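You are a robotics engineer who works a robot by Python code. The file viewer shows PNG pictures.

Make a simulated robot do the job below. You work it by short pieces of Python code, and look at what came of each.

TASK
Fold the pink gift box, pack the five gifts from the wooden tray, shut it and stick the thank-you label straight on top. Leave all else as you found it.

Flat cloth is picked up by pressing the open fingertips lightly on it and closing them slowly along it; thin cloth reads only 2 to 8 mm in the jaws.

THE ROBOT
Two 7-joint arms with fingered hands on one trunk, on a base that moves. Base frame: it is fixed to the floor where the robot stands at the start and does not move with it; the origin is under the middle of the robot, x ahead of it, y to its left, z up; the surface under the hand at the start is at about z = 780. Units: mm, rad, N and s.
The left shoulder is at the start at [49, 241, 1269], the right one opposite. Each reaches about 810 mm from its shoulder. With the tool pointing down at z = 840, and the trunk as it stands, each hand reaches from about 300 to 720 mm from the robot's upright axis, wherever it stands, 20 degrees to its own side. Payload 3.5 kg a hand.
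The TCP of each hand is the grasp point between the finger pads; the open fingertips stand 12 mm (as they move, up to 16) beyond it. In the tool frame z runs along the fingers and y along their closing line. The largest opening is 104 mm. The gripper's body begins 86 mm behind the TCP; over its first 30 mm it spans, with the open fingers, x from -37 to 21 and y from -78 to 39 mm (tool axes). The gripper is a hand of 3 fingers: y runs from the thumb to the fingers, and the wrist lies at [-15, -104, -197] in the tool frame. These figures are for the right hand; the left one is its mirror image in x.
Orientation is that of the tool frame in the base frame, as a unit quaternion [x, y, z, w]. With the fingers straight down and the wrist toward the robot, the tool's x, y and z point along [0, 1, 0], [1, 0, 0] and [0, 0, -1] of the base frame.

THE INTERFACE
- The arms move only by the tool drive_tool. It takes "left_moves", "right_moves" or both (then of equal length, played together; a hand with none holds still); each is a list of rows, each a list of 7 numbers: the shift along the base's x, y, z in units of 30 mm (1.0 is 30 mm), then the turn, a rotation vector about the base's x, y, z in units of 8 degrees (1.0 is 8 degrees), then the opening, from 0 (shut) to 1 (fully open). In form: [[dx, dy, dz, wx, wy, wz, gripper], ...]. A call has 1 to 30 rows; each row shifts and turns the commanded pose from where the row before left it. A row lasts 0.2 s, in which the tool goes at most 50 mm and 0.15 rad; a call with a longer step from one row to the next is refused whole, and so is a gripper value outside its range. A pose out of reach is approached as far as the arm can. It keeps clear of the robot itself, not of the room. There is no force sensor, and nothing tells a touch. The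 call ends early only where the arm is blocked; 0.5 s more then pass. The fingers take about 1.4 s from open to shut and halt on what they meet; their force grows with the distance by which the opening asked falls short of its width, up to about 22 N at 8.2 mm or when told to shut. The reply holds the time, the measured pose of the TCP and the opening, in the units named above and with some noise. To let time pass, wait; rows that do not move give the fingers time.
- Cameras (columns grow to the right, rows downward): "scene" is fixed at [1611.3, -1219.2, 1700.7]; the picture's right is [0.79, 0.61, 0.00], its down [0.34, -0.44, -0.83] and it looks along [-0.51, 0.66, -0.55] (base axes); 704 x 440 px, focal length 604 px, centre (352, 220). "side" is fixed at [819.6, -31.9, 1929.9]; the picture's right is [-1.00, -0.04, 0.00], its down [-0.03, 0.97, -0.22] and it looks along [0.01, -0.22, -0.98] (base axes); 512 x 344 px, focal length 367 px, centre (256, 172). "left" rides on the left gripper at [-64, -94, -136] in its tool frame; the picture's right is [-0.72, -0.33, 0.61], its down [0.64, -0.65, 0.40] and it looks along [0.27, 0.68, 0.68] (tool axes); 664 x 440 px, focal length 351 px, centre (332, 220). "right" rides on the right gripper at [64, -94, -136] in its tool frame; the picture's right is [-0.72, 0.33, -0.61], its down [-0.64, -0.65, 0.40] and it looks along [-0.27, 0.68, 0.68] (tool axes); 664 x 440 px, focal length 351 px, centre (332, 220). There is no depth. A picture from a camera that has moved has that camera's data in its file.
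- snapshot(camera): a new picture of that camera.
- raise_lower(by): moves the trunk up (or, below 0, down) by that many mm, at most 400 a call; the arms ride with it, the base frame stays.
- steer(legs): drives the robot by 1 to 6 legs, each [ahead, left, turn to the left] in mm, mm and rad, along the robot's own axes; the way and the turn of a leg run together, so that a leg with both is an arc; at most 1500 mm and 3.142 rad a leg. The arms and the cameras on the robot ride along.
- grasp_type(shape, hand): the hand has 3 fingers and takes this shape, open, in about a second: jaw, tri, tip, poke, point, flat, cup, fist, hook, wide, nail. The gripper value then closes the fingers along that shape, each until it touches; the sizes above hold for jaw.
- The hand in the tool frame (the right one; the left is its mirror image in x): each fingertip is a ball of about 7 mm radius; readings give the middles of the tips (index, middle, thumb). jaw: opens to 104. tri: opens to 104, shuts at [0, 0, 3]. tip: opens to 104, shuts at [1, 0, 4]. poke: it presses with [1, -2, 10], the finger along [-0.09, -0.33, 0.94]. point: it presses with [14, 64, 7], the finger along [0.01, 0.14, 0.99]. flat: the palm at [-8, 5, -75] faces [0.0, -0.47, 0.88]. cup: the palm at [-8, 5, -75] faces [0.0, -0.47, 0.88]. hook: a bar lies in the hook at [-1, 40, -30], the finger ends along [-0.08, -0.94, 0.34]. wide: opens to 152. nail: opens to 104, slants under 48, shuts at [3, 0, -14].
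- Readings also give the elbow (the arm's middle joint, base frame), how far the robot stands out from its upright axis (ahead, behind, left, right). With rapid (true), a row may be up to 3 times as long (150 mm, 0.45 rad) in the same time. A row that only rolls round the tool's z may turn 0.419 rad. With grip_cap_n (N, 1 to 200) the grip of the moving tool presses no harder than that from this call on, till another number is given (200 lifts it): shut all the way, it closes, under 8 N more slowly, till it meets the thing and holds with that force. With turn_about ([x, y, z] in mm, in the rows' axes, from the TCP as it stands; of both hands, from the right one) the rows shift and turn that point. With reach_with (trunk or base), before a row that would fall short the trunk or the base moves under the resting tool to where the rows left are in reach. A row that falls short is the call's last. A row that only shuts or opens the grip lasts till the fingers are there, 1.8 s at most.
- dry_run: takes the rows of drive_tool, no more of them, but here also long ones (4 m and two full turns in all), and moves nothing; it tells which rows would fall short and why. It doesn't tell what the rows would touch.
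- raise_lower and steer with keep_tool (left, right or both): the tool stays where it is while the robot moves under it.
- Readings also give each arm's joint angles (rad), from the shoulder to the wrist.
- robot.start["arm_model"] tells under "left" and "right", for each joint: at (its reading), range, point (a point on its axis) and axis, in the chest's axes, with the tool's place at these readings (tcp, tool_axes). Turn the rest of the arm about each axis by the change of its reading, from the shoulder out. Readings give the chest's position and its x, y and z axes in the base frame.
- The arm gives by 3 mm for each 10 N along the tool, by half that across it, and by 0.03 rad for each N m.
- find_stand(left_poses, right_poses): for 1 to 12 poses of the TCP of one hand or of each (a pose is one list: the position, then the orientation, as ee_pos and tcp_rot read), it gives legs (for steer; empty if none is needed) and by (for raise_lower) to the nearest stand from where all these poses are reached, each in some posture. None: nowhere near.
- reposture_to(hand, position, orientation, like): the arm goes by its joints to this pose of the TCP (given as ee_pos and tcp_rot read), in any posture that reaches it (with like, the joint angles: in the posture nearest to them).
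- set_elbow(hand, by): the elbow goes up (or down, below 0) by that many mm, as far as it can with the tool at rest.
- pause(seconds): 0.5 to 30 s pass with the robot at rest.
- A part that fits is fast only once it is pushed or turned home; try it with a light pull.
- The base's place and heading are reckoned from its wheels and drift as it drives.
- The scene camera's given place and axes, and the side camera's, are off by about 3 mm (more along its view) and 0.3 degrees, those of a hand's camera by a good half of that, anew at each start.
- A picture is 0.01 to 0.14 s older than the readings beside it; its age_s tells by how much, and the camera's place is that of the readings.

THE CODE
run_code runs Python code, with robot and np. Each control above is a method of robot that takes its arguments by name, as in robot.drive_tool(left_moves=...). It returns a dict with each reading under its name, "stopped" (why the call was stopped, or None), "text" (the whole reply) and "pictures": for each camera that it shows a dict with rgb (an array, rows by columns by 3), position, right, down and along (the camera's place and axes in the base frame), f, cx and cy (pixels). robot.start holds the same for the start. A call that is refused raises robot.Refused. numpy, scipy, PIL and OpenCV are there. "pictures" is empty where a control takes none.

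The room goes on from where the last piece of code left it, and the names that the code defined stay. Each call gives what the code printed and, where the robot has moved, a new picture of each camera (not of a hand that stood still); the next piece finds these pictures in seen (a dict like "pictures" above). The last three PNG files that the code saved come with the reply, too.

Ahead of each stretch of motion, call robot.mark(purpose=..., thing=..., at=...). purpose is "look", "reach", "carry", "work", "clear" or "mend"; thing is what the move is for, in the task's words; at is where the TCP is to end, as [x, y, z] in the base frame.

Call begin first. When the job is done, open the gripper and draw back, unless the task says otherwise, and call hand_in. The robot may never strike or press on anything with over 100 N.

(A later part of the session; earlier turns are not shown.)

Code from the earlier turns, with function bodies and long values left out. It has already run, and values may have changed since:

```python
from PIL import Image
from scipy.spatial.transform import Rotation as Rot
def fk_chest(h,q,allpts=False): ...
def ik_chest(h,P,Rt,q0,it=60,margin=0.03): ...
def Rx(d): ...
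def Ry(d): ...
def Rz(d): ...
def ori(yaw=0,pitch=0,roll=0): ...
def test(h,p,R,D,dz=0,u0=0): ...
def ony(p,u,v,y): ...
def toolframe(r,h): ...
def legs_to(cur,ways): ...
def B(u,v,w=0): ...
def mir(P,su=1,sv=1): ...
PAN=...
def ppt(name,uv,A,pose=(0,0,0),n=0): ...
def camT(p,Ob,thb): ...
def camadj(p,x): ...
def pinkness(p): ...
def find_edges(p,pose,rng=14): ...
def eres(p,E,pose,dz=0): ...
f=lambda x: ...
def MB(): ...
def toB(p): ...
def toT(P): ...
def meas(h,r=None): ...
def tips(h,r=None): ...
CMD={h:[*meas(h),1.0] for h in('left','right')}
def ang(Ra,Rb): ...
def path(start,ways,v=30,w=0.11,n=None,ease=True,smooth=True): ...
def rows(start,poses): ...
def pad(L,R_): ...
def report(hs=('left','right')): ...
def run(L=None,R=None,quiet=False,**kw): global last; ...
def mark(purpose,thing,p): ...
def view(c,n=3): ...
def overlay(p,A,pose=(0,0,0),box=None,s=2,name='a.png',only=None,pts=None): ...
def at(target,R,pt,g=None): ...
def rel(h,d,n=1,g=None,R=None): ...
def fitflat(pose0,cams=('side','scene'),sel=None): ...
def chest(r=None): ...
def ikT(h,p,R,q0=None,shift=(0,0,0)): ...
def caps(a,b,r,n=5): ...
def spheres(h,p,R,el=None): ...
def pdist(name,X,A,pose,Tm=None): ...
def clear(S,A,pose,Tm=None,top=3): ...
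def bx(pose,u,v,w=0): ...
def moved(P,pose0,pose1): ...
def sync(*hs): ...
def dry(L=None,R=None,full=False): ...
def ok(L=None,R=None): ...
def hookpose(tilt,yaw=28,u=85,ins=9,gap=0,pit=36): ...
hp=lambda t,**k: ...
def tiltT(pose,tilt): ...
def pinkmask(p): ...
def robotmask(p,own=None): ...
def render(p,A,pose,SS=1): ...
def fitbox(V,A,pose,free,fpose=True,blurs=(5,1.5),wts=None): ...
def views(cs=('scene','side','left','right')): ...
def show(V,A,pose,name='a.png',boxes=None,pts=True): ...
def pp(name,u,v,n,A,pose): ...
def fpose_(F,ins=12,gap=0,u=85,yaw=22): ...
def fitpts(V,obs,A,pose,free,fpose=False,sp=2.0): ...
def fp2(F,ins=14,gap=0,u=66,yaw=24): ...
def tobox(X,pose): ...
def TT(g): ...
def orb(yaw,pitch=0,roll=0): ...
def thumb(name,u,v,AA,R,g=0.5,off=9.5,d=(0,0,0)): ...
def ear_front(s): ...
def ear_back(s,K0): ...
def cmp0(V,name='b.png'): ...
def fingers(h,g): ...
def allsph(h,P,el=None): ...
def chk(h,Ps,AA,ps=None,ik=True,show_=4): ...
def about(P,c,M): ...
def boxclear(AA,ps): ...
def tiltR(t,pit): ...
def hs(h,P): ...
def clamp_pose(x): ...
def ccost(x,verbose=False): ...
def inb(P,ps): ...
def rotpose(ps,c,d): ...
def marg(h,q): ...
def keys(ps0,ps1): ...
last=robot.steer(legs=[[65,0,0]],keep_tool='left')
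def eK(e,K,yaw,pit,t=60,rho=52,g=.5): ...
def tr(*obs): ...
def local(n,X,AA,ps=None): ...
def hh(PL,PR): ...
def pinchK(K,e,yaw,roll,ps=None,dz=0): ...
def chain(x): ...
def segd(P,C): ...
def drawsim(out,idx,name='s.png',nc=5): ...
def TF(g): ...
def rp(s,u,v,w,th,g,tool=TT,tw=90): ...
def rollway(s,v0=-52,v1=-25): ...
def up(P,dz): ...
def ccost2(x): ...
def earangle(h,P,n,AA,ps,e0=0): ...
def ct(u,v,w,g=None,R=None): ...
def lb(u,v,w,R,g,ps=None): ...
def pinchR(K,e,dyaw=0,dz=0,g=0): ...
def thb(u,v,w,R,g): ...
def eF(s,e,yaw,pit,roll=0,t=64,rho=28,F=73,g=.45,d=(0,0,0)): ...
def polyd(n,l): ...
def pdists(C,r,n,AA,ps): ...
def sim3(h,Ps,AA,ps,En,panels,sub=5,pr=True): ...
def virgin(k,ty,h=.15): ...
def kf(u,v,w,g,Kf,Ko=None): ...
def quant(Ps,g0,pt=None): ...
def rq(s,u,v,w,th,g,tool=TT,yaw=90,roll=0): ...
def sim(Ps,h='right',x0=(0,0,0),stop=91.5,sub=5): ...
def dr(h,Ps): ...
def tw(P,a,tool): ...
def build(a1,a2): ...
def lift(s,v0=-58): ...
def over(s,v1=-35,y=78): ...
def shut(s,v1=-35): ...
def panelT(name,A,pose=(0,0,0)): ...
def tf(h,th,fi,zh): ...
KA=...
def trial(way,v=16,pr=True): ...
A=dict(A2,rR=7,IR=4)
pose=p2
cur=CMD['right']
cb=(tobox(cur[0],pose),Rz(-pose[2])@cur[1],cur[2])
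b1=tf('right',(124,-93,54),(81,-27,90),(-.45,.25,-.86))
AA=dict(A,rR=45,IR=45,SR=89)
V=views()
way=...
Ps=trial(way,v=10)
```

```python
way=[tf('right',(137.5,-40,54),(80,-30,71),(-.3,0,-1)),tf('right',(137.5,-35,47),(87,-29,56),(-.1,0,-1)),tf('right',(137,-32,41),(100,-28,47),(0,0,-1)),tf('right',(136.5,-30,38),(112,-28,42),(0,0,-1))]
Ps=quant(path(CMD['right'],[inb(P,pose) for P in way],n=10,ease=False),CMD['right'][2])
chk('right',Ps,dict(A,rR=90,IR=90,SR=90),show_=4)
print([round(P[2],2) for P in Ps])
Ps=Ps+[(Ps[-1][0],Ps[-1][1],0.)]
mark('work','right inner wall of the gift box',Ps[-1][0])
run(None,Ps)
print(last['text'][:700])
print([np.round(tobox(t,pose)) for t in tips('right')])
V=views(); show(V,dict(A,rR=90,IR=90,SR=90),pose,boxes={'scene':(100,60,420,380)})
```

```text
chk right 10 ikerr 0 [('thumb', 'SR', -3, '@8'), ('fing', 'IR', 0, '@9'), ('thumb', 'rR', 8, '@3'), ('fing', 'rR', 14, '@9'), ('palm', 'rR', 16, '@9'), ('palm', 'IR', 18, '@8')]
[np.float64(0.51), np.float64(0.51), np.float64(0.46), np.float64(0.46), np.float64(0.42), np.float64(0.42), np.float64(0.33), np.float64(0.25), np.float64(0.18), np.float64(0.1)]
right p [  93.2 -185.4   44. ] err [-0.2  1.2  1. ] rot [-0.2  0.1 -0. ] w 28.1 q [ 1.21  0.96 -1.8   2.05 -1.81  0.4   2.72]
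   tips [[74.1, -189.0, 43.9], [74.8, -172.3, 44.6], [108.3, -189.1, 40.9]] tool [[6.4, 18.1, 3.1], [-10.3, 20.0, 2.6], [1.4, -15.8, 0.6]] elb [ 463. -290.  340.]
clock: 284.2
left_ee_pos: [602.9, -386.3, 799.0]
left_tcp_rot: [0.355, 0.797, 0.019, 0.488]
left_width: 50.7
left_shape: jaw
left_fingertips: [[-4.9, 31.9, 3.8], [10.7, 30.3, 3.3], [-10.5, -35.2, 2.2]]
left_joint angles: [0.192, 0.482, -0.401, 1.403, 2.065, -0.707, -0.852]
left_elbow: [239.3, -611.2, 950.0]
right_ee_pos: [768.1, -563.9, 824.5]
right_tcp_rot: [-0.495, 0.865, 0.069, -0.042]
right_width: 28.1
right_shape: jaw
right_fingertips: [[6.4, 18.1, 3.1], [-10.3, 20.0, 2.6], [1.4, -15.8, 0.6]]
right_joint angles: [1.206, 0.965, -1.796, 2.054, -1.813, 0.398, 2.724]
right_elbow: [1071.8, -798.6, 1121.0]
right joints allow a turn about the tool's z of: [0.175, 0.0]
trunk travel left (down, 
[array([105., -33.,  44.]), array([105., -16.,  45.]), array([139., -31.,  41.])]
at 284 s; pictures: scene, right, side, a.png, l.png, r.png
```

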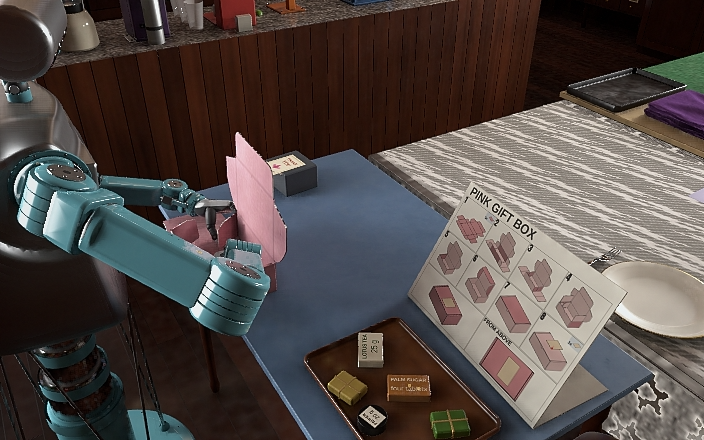

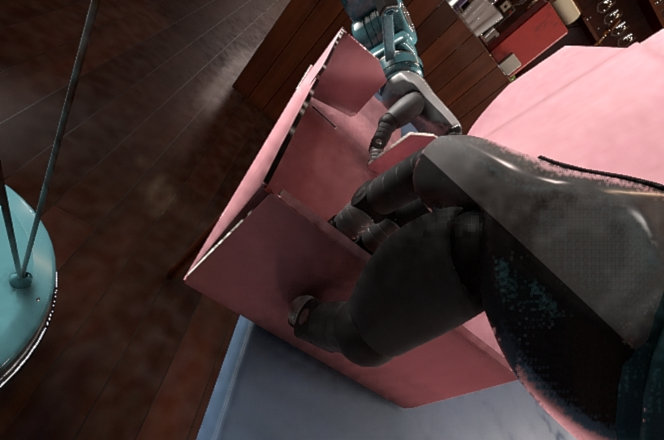

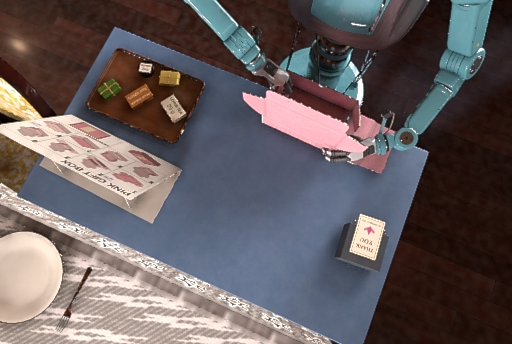

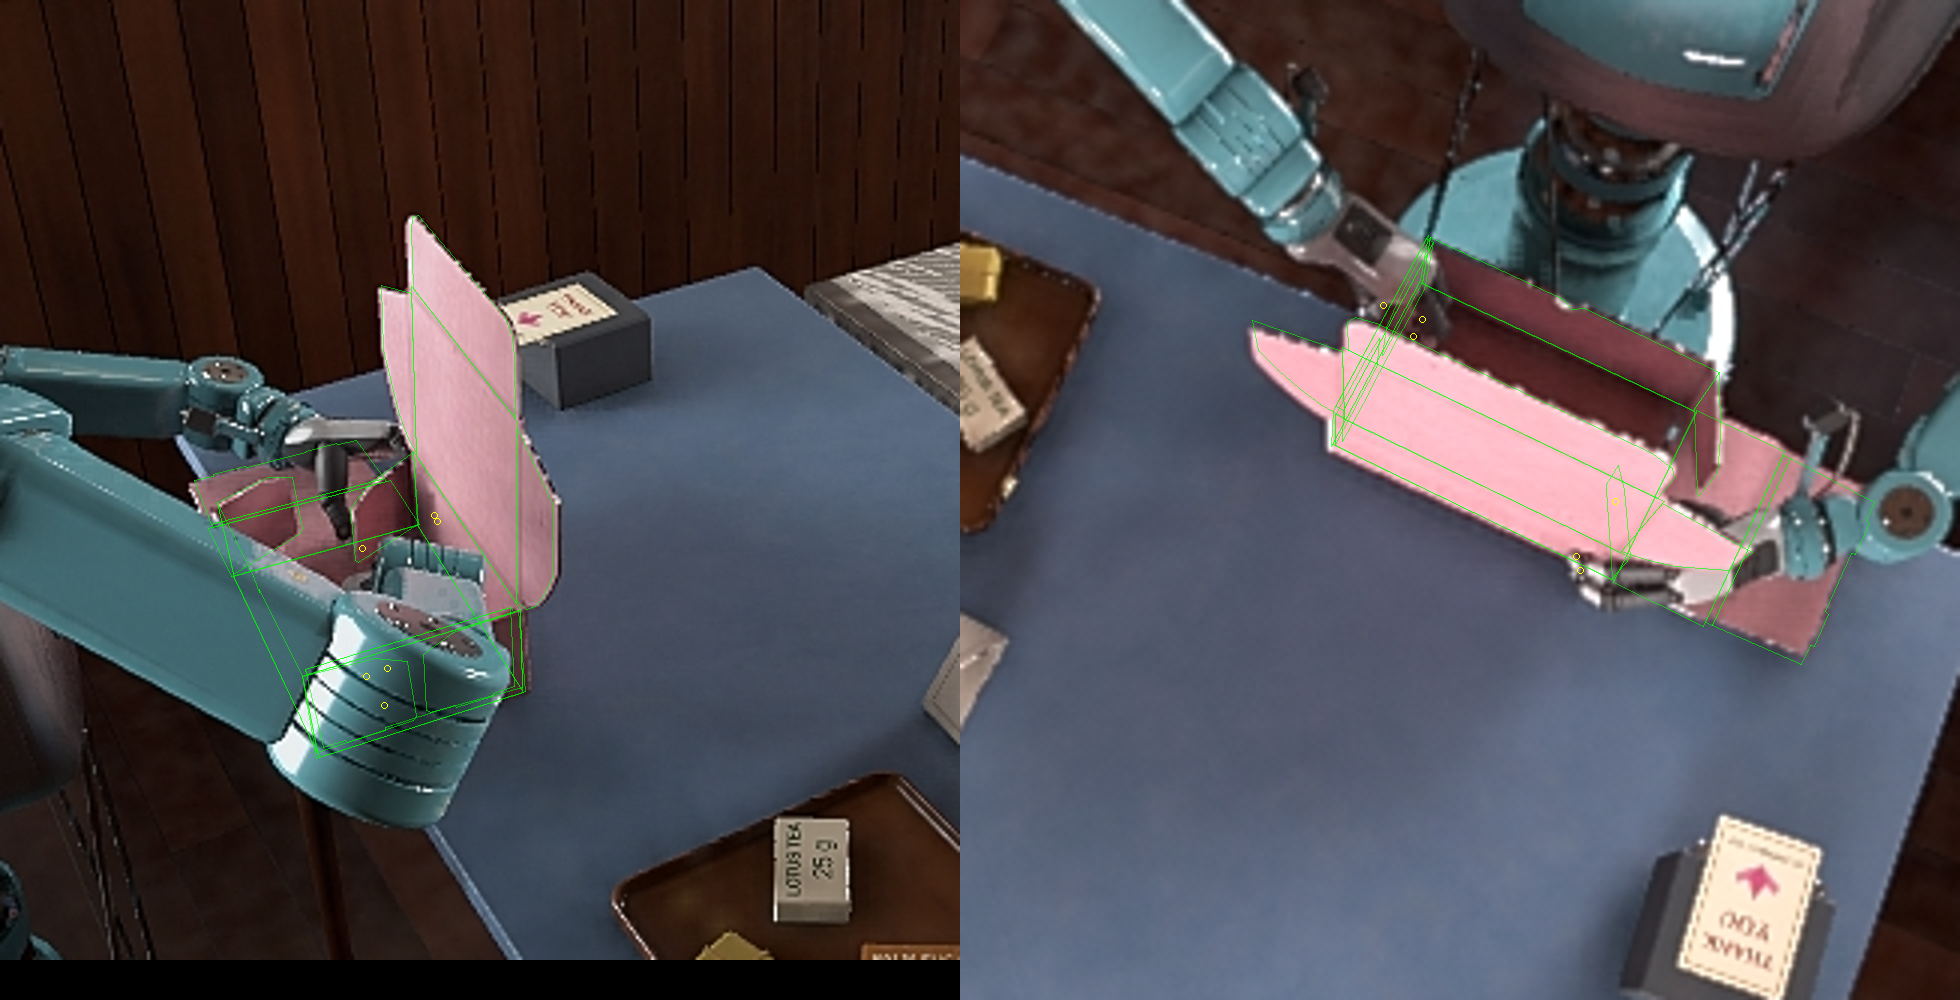

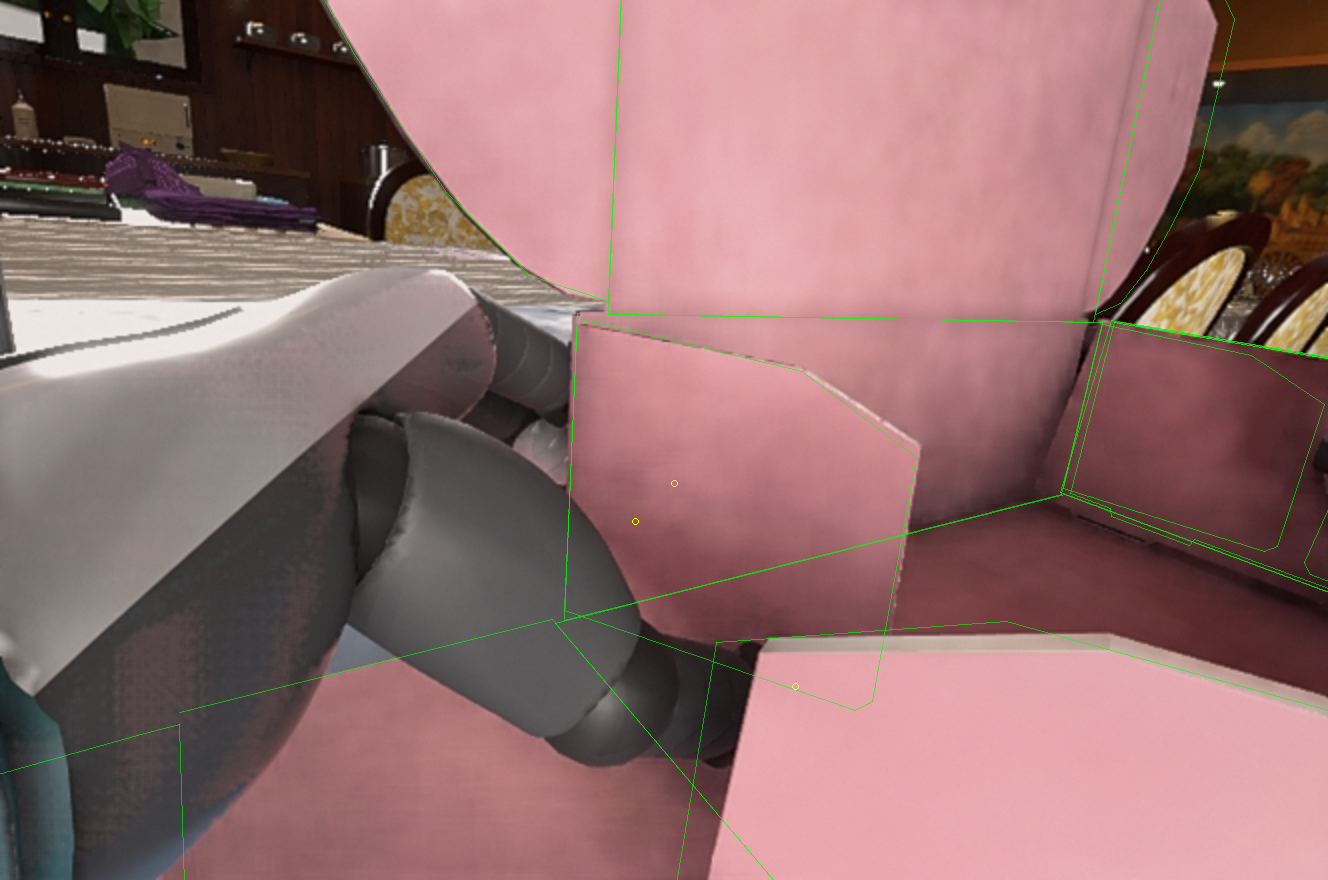

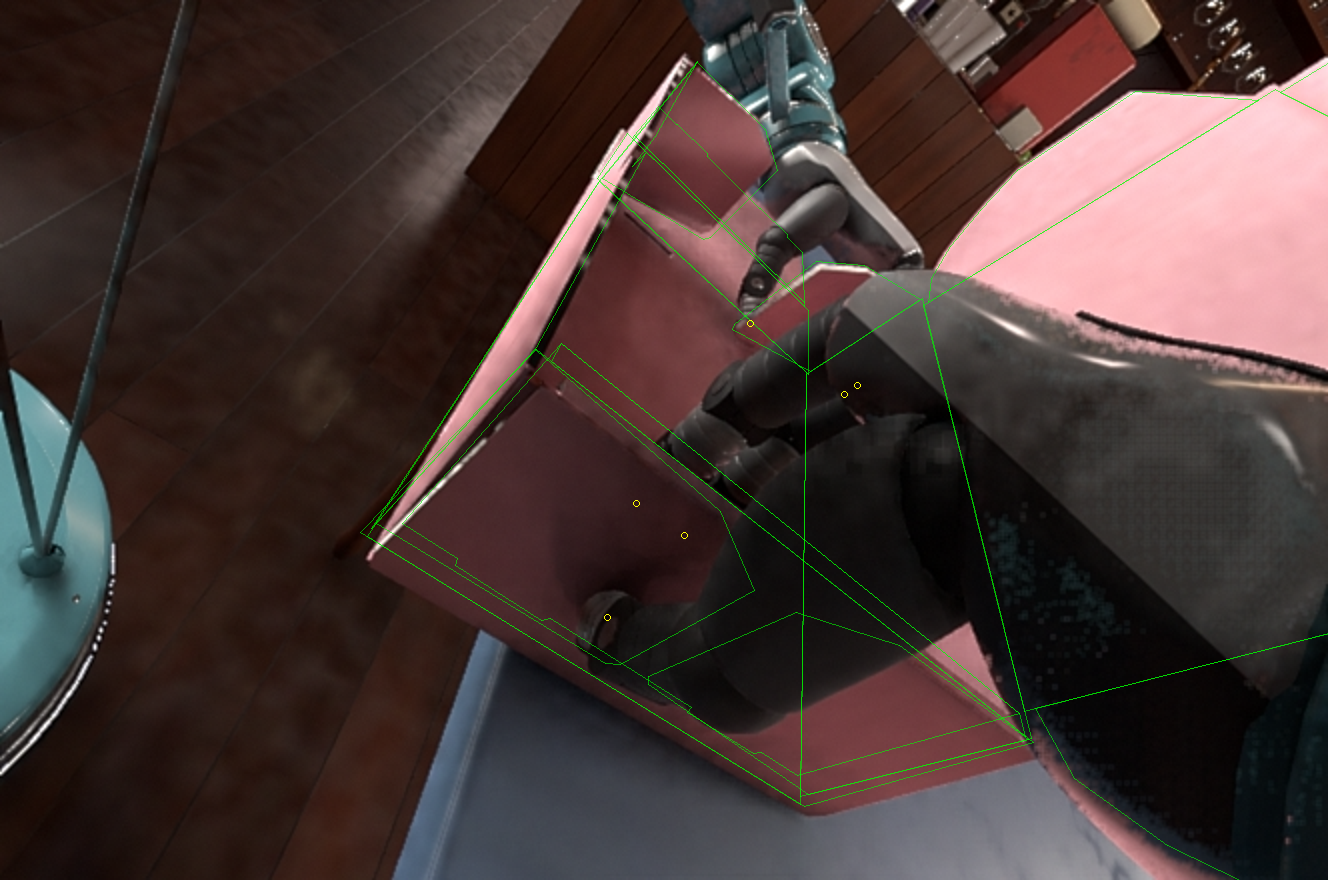

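```python
print(last['text'][700:])
Vl=view('left',4); Vr=view('right',4)
def zoom(V,box,k,name,gam=0.7):
    a=np.array(Image.fromarray(V['rgb']).crop(box).resize(((box[2]-box[0])*k,(box[3]-box[1])*k),Image.LANCZOS)).astype(float)/255
    Image.fromarray((a**gam*255).astype(np.uint8)).save(name)
zoom(Vl,(484,130,664,330),5,'z1.png'); zoom(Vr,(160,130,400,330),5,'z2.png')
```

```text
up): [-314.0, 440.0]
robot x, y, heading: [548.6, -844.7, 1.209]
stands out: [516.0, 240.0, 441.0, 540.0]
chest position: [560.8, -806.5, 1220.3]
chest axes: [[0.3566, 0.927, -0.116], [-0.9333, 0.359, -0.0001], [0.0415, 0.1083, 0.9933]]
at 284 s; pictures: z1.png, z2.png
```

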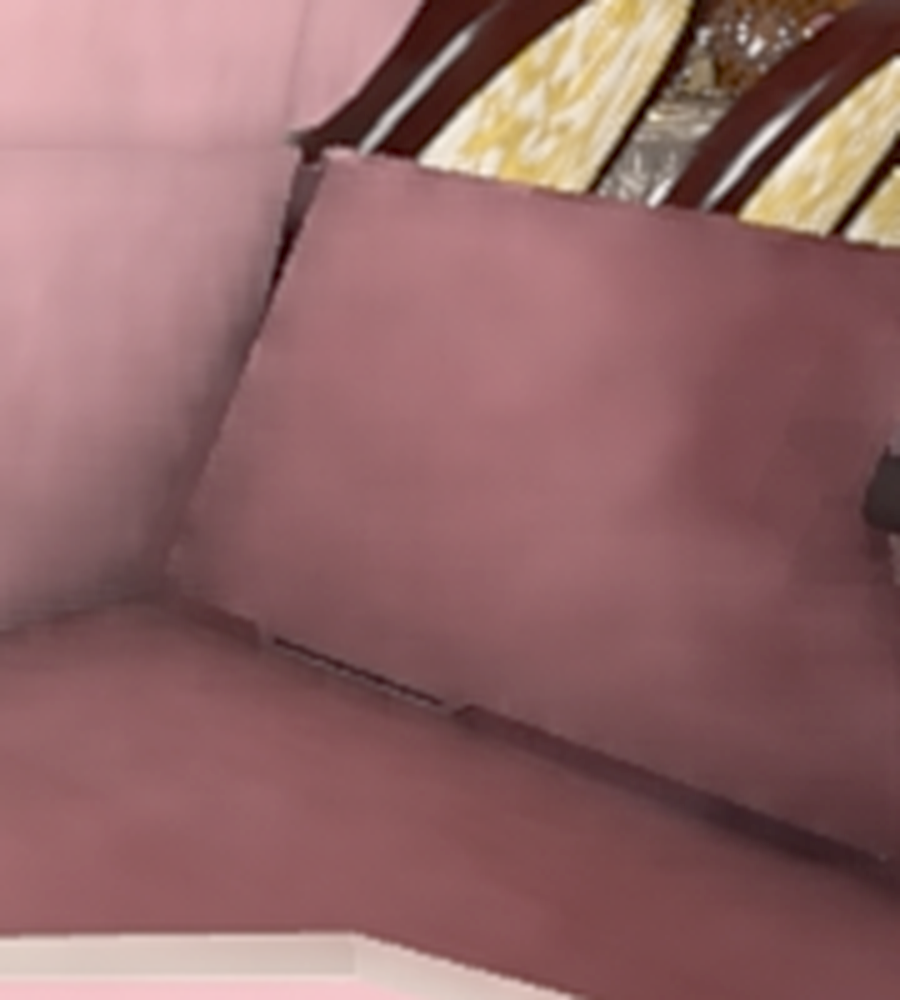

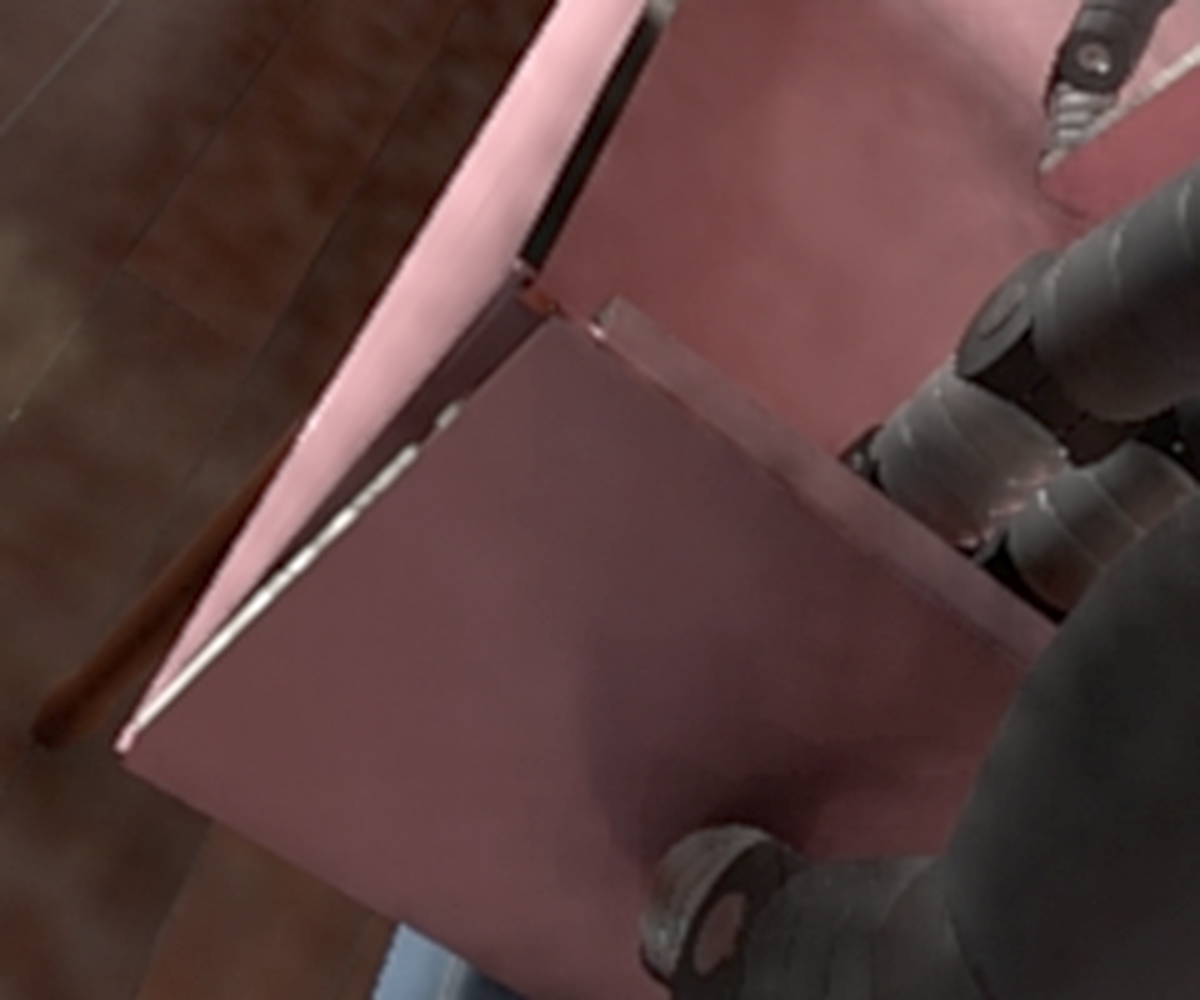

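```python
V={'left':Vl,'right':Vr}
obs=[('right','SR',(128,-83.3),(184.4,281)),('right','SR',(207.5,-83.3),(271,193.6)),('right','SR',(128,83.3),(404,407.5)),('right','rR',(214,-79.5),(283.6,189.6)),('right','F',(125.5,-159.5),(264.4,183)),
('left','IR',(290.3,76.2),(517,246)),('left','IR',(214,79.5),(549,161)),('left','K',(125.5,159.5),(544,159.6))]
A2,ps2=fitpts(V,obs,dict(A,rR=88,IR=80),pose,['SR','rR','IR','F','K'],fpose=True,sp=5)
print([np.round(tobox(t,ps2),1) for t in tips('right')])
print(np.round([tobox(x,ps2) for x in ppt('IR',np.array([(214,0),(290.3,0),(293.3,0)]),A2,ps2)],1))
overlay(Vr,A2,ps2,(140,20,560,430),3,'r.png'); overlay(Vl,A2,ps2,(400,100,664,330),4,'l.png')
```

```text
pose [ -25.5 -149.2   -1.7] {'K': 86.1, 'lid': -1.7, 'F': 85.5, 'tuck': 0.7, 'eFL': 64.5, 'eFR': 90.0, 'eKR': 90.0, 'eKL': 119.0, 'dL': 3.5, 'dR': 0.0, 'SR': 90.3, 'tl': 0.0, 'rR': 101.7, 'IR': 58.6} res [-0.5 -0.1  1.2 -0.6  2.2 -0.5  0.3  0.1 -0.3  0.4  0.1 -0.1  1.5  0.5 -0.1  0.8  0.5  0.   0.7  0.   0.1 -0.1 -0.  -0. ]
[array([100.8, -36.8,  43.9]), array([100.9, -20. ,  44.6]), array([135. , -35.9,  40.9])]
[[121.3  -0.   79.2]
 [ 95.9  -0.    7.2]
 [ 94.9  -0.    4.4]]
at 284 s; pictures: r.png, l.png
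```

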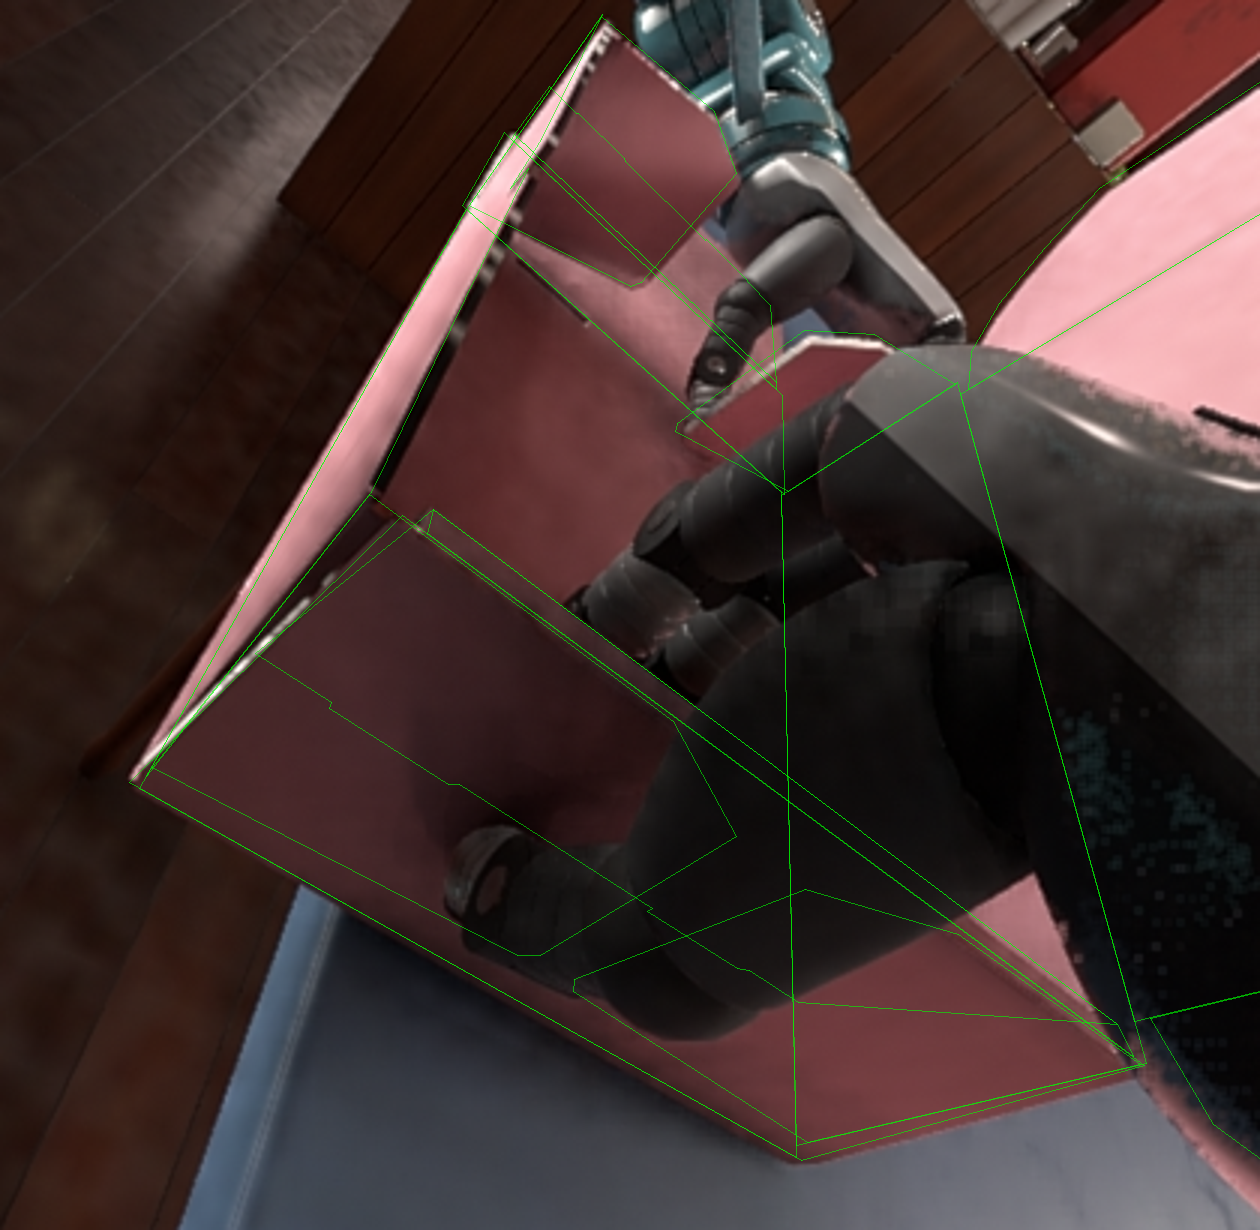

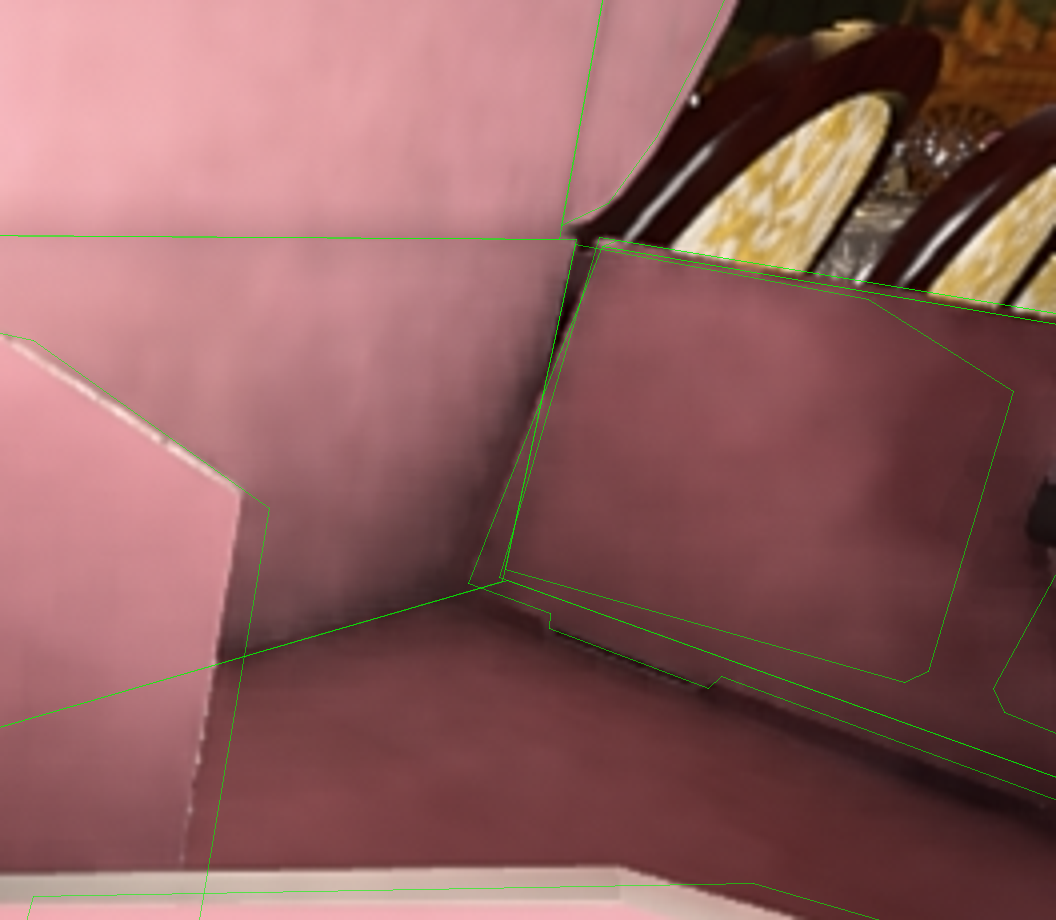

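```python
pose=ps2.copy(); A.update(K=86,F=85.5,SR=90,rR=102,IR=58)
cur=CMD['right']; cb=(tobox(cur[0],pose),Rz(-pose[2])@cur[1],cur[2]); print(np.round(cb[0],1),np.round(cb[1],2))
def pitchof(P): return np.degrees(np.arcsin(P[1][2,1]))
print(pitchof(cur))
ax=cur[1][:,0]
th=tips('right')[2]
for a in (8,12,16):
    M=Rot.from_rotvec(-ax*np.radians(a)).as_matrix()
    if (M@cur[1])[2,1]<cur[1][2,1]: M=M.T
    P=about(cur,th,M); P=(P[0]+Rz(pose[2])@np.array([4,0,0.]),P[1],.08)
    print(a,pitchof(P),np.round(tobox(P[0]+P[1]@TT(.08),pose),1),np.round(tobox(P[0]+P[1]@TF(.08),pose),1))
    chk('right',[P],dict(A,rR=90,IR=90),show_=4)
```

```text
[120.  -33.8  43. ] [[-0.12 -0.98 -0.16]
 [-0.99  0.12  0.02]
 [ 0.    0.16 -0.99]]
9.242390924648006
8 17.242390924648006 [134.8 -35.1  38.7] [112.9 -30.   44.6]
 chk right 1 ikerr 0 [('thumb', 'SR', -3, '@0'), ('fing', 'IR', -1, '@0'), ('fing', 'rR', 10, '@0'), ('palm', 'rR', 18, '@0'), ('thumb', 'rR', 24, '@0')]
12 21.24239092464801 [134.6 -35.1  39. ] [113.3 -30.   46.4]
 chk right 1 ikerr 0 [('thumb', 'SR', -3, '@0'), ('fing', 'IR', -1, '@0'), ('palm', 'SR', 19, '@0'), ('fing', 'rR', 24, '@0'), ('thumb', 'rR', 27, '@0')]
16 25.242390924648014 [134.5 -35.   39.3] [113.7 -30.1  48.2]
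 chk right 1 ikerr 0 [('thumb', 'SR', -3, '@0'), ('fing', 'IR', -2, '@0'), ('palm', 'rR', 21, '@0'), ('fing', 'SR', 25, '@0')]
at 284 s; pictures: none, as the robot has not moved
```

```python
for a in (0,12):
    M=Rot.from_rotvec(-ax*np.radians(a)).as_matrix()
    if (M@cur[1])[2,1]<cur[1][2,1]: M=M.T
    P=about(cur,th,M); P=(P[0]+Rz(pose[2])@np.array([4,0,0.]),P[1],.08)
    k,C,r=hs('right',P)
    print(a,[(str(kk),*np.round(tobox(c,pose)).astype(int).tolist(),int(rr)) for kk,c,rr in zip(k,C,r) if tobox(c,pose)[2]<125])
```

```text
0 [('palm', 122, -31, 120, 23), ('thenar', 166, -48, 111, 14), ('thenar', 167, -49, 97, 14), ('fing', 112, -38, 41, 7), ('fing', 103, -37, 44, 7), ('fing', 95, -36, 46, 7), ('fing', 95, -36, 46, 8), ('fing', 90, -36, 57, 8), ('fing', 84, -36, 68, 8), ('fing', 84, -36, 68, 9), ('fing', 97, -38, 89, 9), ('fing', 109, -40, 110, 9), ('fing', 114, -21, 41, 7), ('fing', 105, -21, 44, 7), ('fing', 97, -20, 46, 7), ('fing', 97, -20, 46, 8), ('fing', 92, -18, 57, 8), ('fing', 87, -17, 68, 8), ('fing', 87, -17, 68, 9), ('fing', 99, -17, 89, 9), ('fing', 111, -18, 110, 9), ('thumb', 135, -35, 38, 8), ('thumb', 138, -36, 44, 8), ('thumb', 141, -37, 51, 8), ('thumb', 144, -38, 57, 8), ('thumb', 144, -38, 57, 10), ('thumb', 148, -40, 67, 10), ('thumb', 153, -43, 78, 10), ('thumb', 157, -45, 88, 10)]
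12 [('palm', 139, -33, 122, 23), ('thenar', 181, -49, 118, 14), ('thenar', 179, -49, 104, 14), ('thenar', 178, -50, 89, 14), ('fing', 112, -38, 46, 7), ('fing', 105, -38, 51, 7), ('fing', 97, -37, 55, 7), ('fing', 97, -37, 55, 8), ('fing', 94, -37, 67, 8), ('fing', 91, -37, 79, 8), ('fing', 91, -37, 79, 9), ('fing', 107, -39, 97, 9), ('fing', 124, -42, 115, 9), ('fing', 114, -22, 46, 7), ('fing', 107, -21, 51, 7), ('fing', 99, -20, 55, 7), ('fing', 99, -20, 55, 8), ('fing', 96, -19, 67, 8), ('fing', 93, -18, 79, 8), ('fing', 93, -18, 79, 9), ('fing', 110, -19, 97, 9), ('fing', 126, -20, 115, 9), ('thumb', 135, -35, 39, 8), ('thumb', 139, -36, 44, 8), ('thumb', 143, -37, 50, 8), ('thumb', 147, -39, 55, 8), ('thumb', 147, -39, 55, 10), ('thumb', 154, -41, 65, 10), ('thumb', 160, -43, 74, 10), ('thumb', 166, -46, 83, 10)]
at 284 s; pictures: none, as the robot has not moved
```

```python
M=Rot.from_rotvec(-ax*np.radians(13)).as_matrix()
if (M@cur[1])[2,1]<cur[1][2,1]: M=M.T
P=about(cur,th,M); P=(P[0]+Rz(pose[2])@np.array([4,0,0.5]),P[1],0.)
Ps=path(CMD['right'],[P],n=6,ease=False)+[P]*2
mark('work','right inner wall of the gift box',P[0])
run(None,Ps)
print([l for l in last['text'].split('\n') if 'click' in l.lower() or 'hear' in l.lower() or 'sound' in l.lower()])
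print([np.round(tobox(t,pose),1) for t in tips('right')])
Vl=view('left',3); Vr=view('right',3)
zoom(Vl,(484,130,664,330),5,'z1.png')
```

```text
right p [  96.9 -185.    45.9] err [-1.3  1.8 -1. ] rot [-0.4 -0.2  0.3] w 19.0 q [ 0.94  1.05 -1.57  1.97 -1.09  0.34  1.87]
   tips [[79.0, -189.7, 48.6], [78.9, -171.1, 48.9], [107.6, -186.2, 39.9]] tool [[7.2, 16.8, 3.9], [-11.2, 19.5, 4.6], [-0.4, -12.2, 1.5]] elb [ 476. -332.  316.]
[]
[array([105.7, -37.3,  48.6]), array([105. , -18.7,  48.9]), array([134.2, -32.9,  39.9])]
at 286 s; pictures: scene, right, side, z1.png
```

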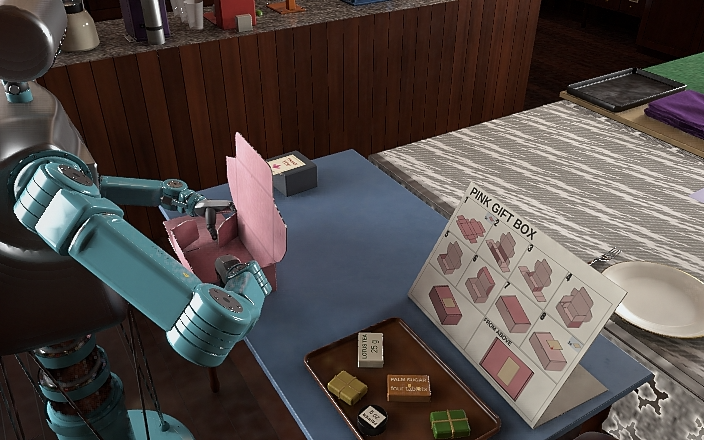

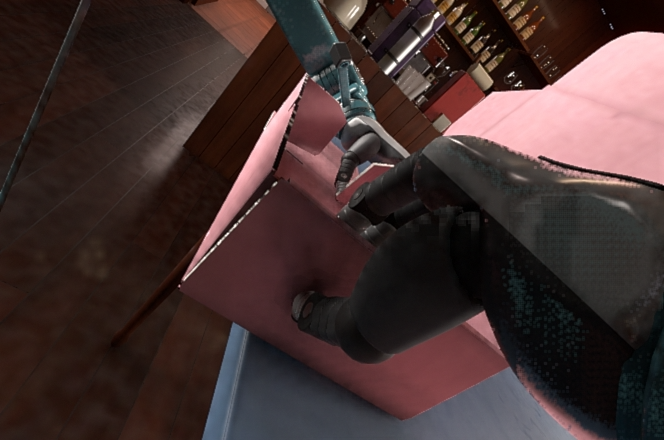

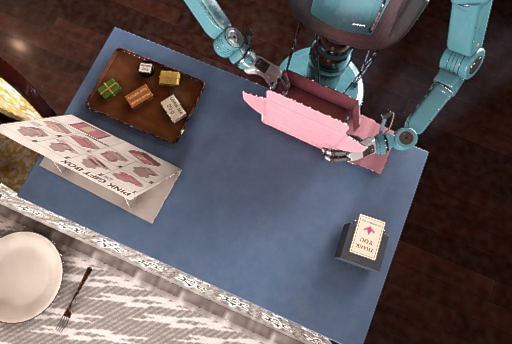

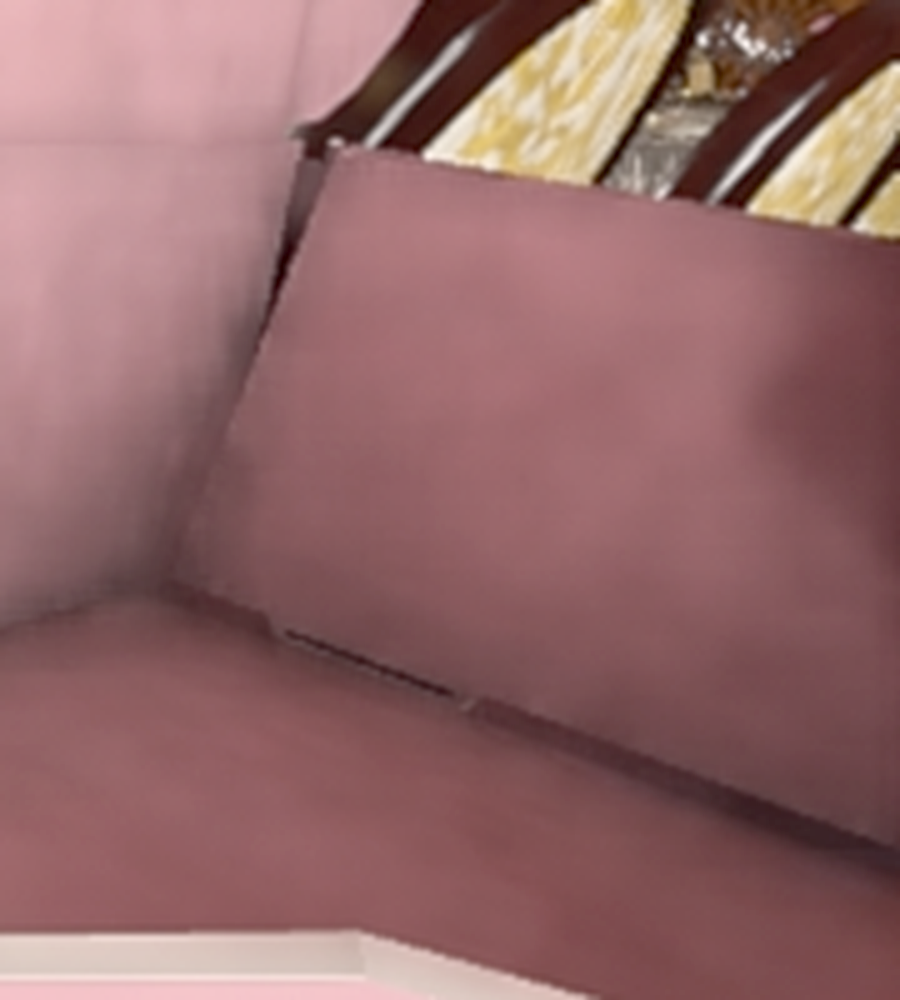

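```python
Vr=view('right',6); zoom(Vr,(160,130,400,330),5,'z2.png'); zoom(Vr,(250,150,330,230),12,'z3.png',.6)
overlay(Vr,A,pose,(140,20,560,430),3,'r.png')
```

```text
at 286 s; pictures: z2.png, z3.png, r.png
```

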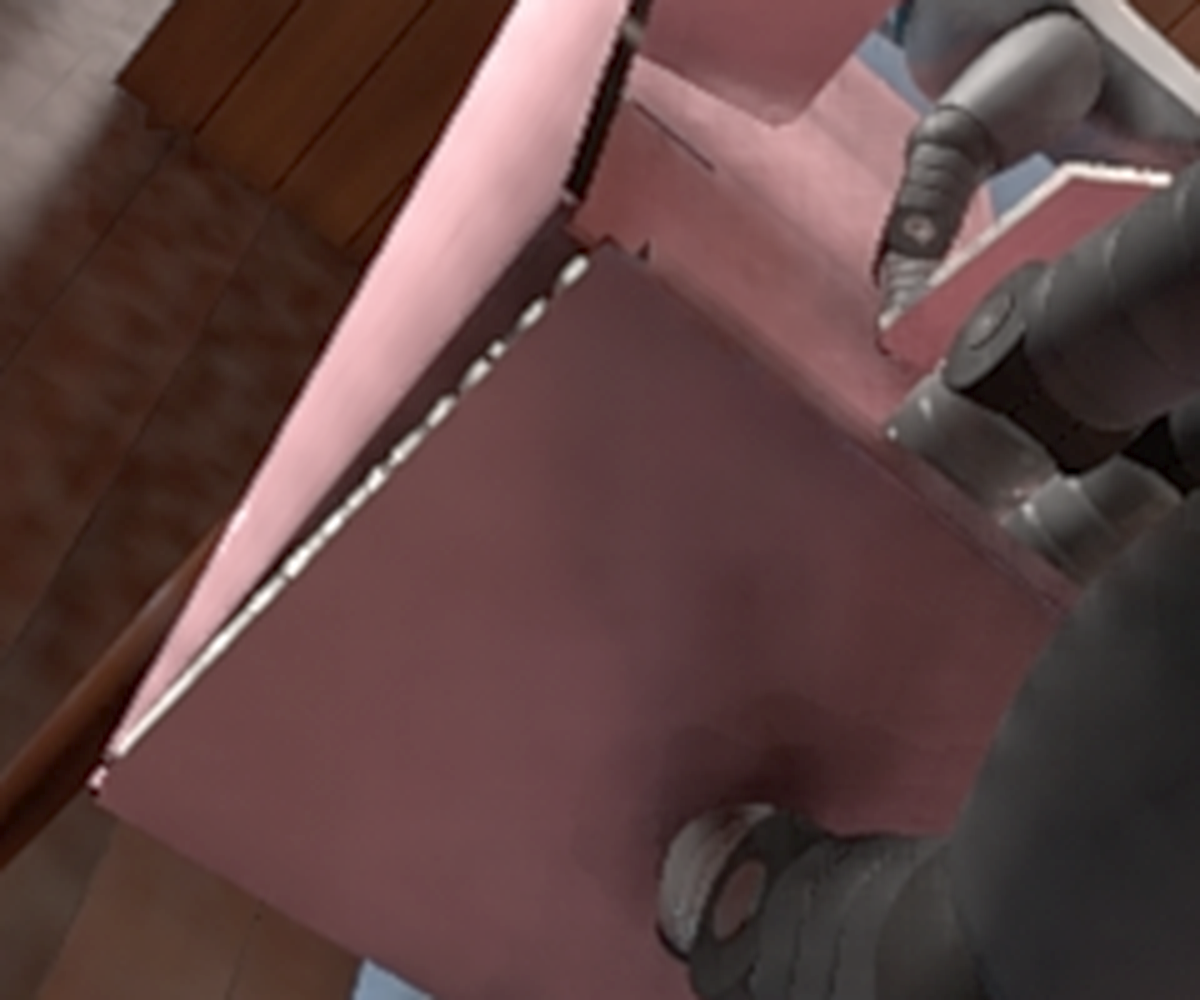

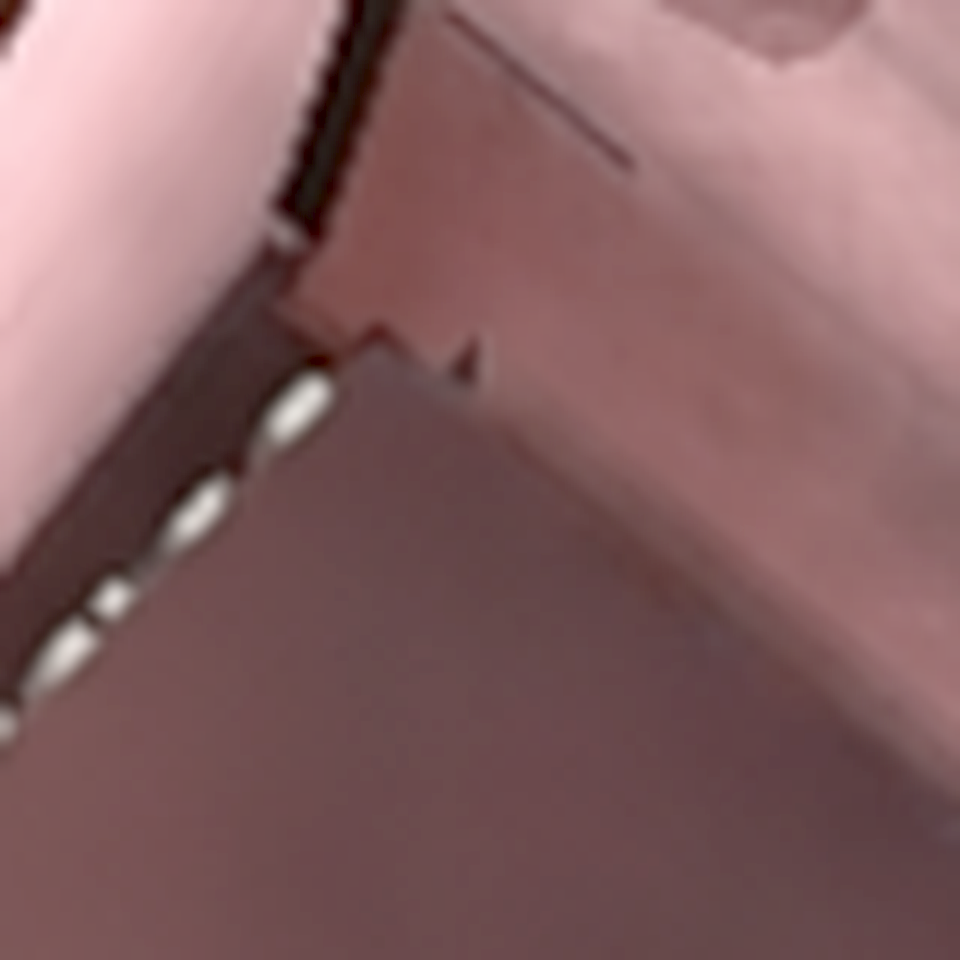

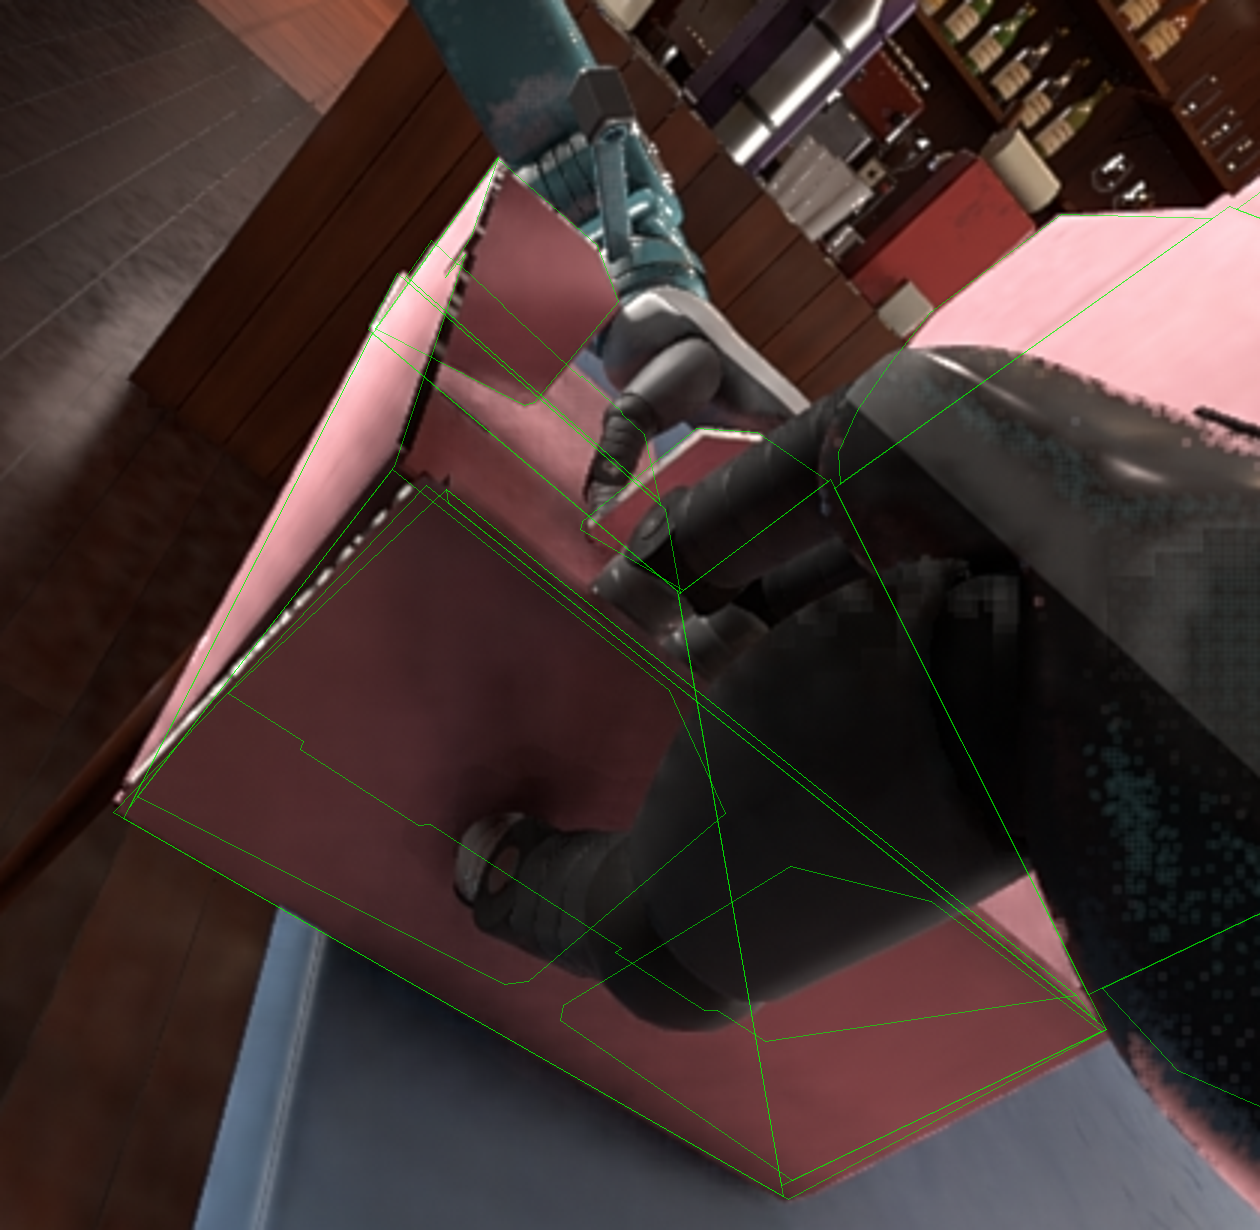

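```python
last=robot.pause(seconds=1.0)
print(last['right_width'],last['right_fingertips'],[np.round(tobox(t,pose),1) for t in tips('right')])
print(last['text'][:200])
```

```text
18.7 [[7.2, 16.8, 3.9], [-11.2, 19.5, 4.6], [0.9, -12.9, 1.0]] [array([105.7, -37.3,  48.6]), array([105.1, -18.7,  48.9]), array([134.8, -34.3,  40.1])]
clock: 287.0
left_ee_pos: [603.8, -386.1, 798.8]
left_tcp_rot: [0.354, 0.798, 0.019, 0.488]
left_width: 50.6
left_shape: jaw
left_fingertips: [[-4.9, 31.9, 3.8], [10.7, 30.3, 3.3], [-10.5, -35.2, 2.2]
at 287 s; pictures: scene, side
```

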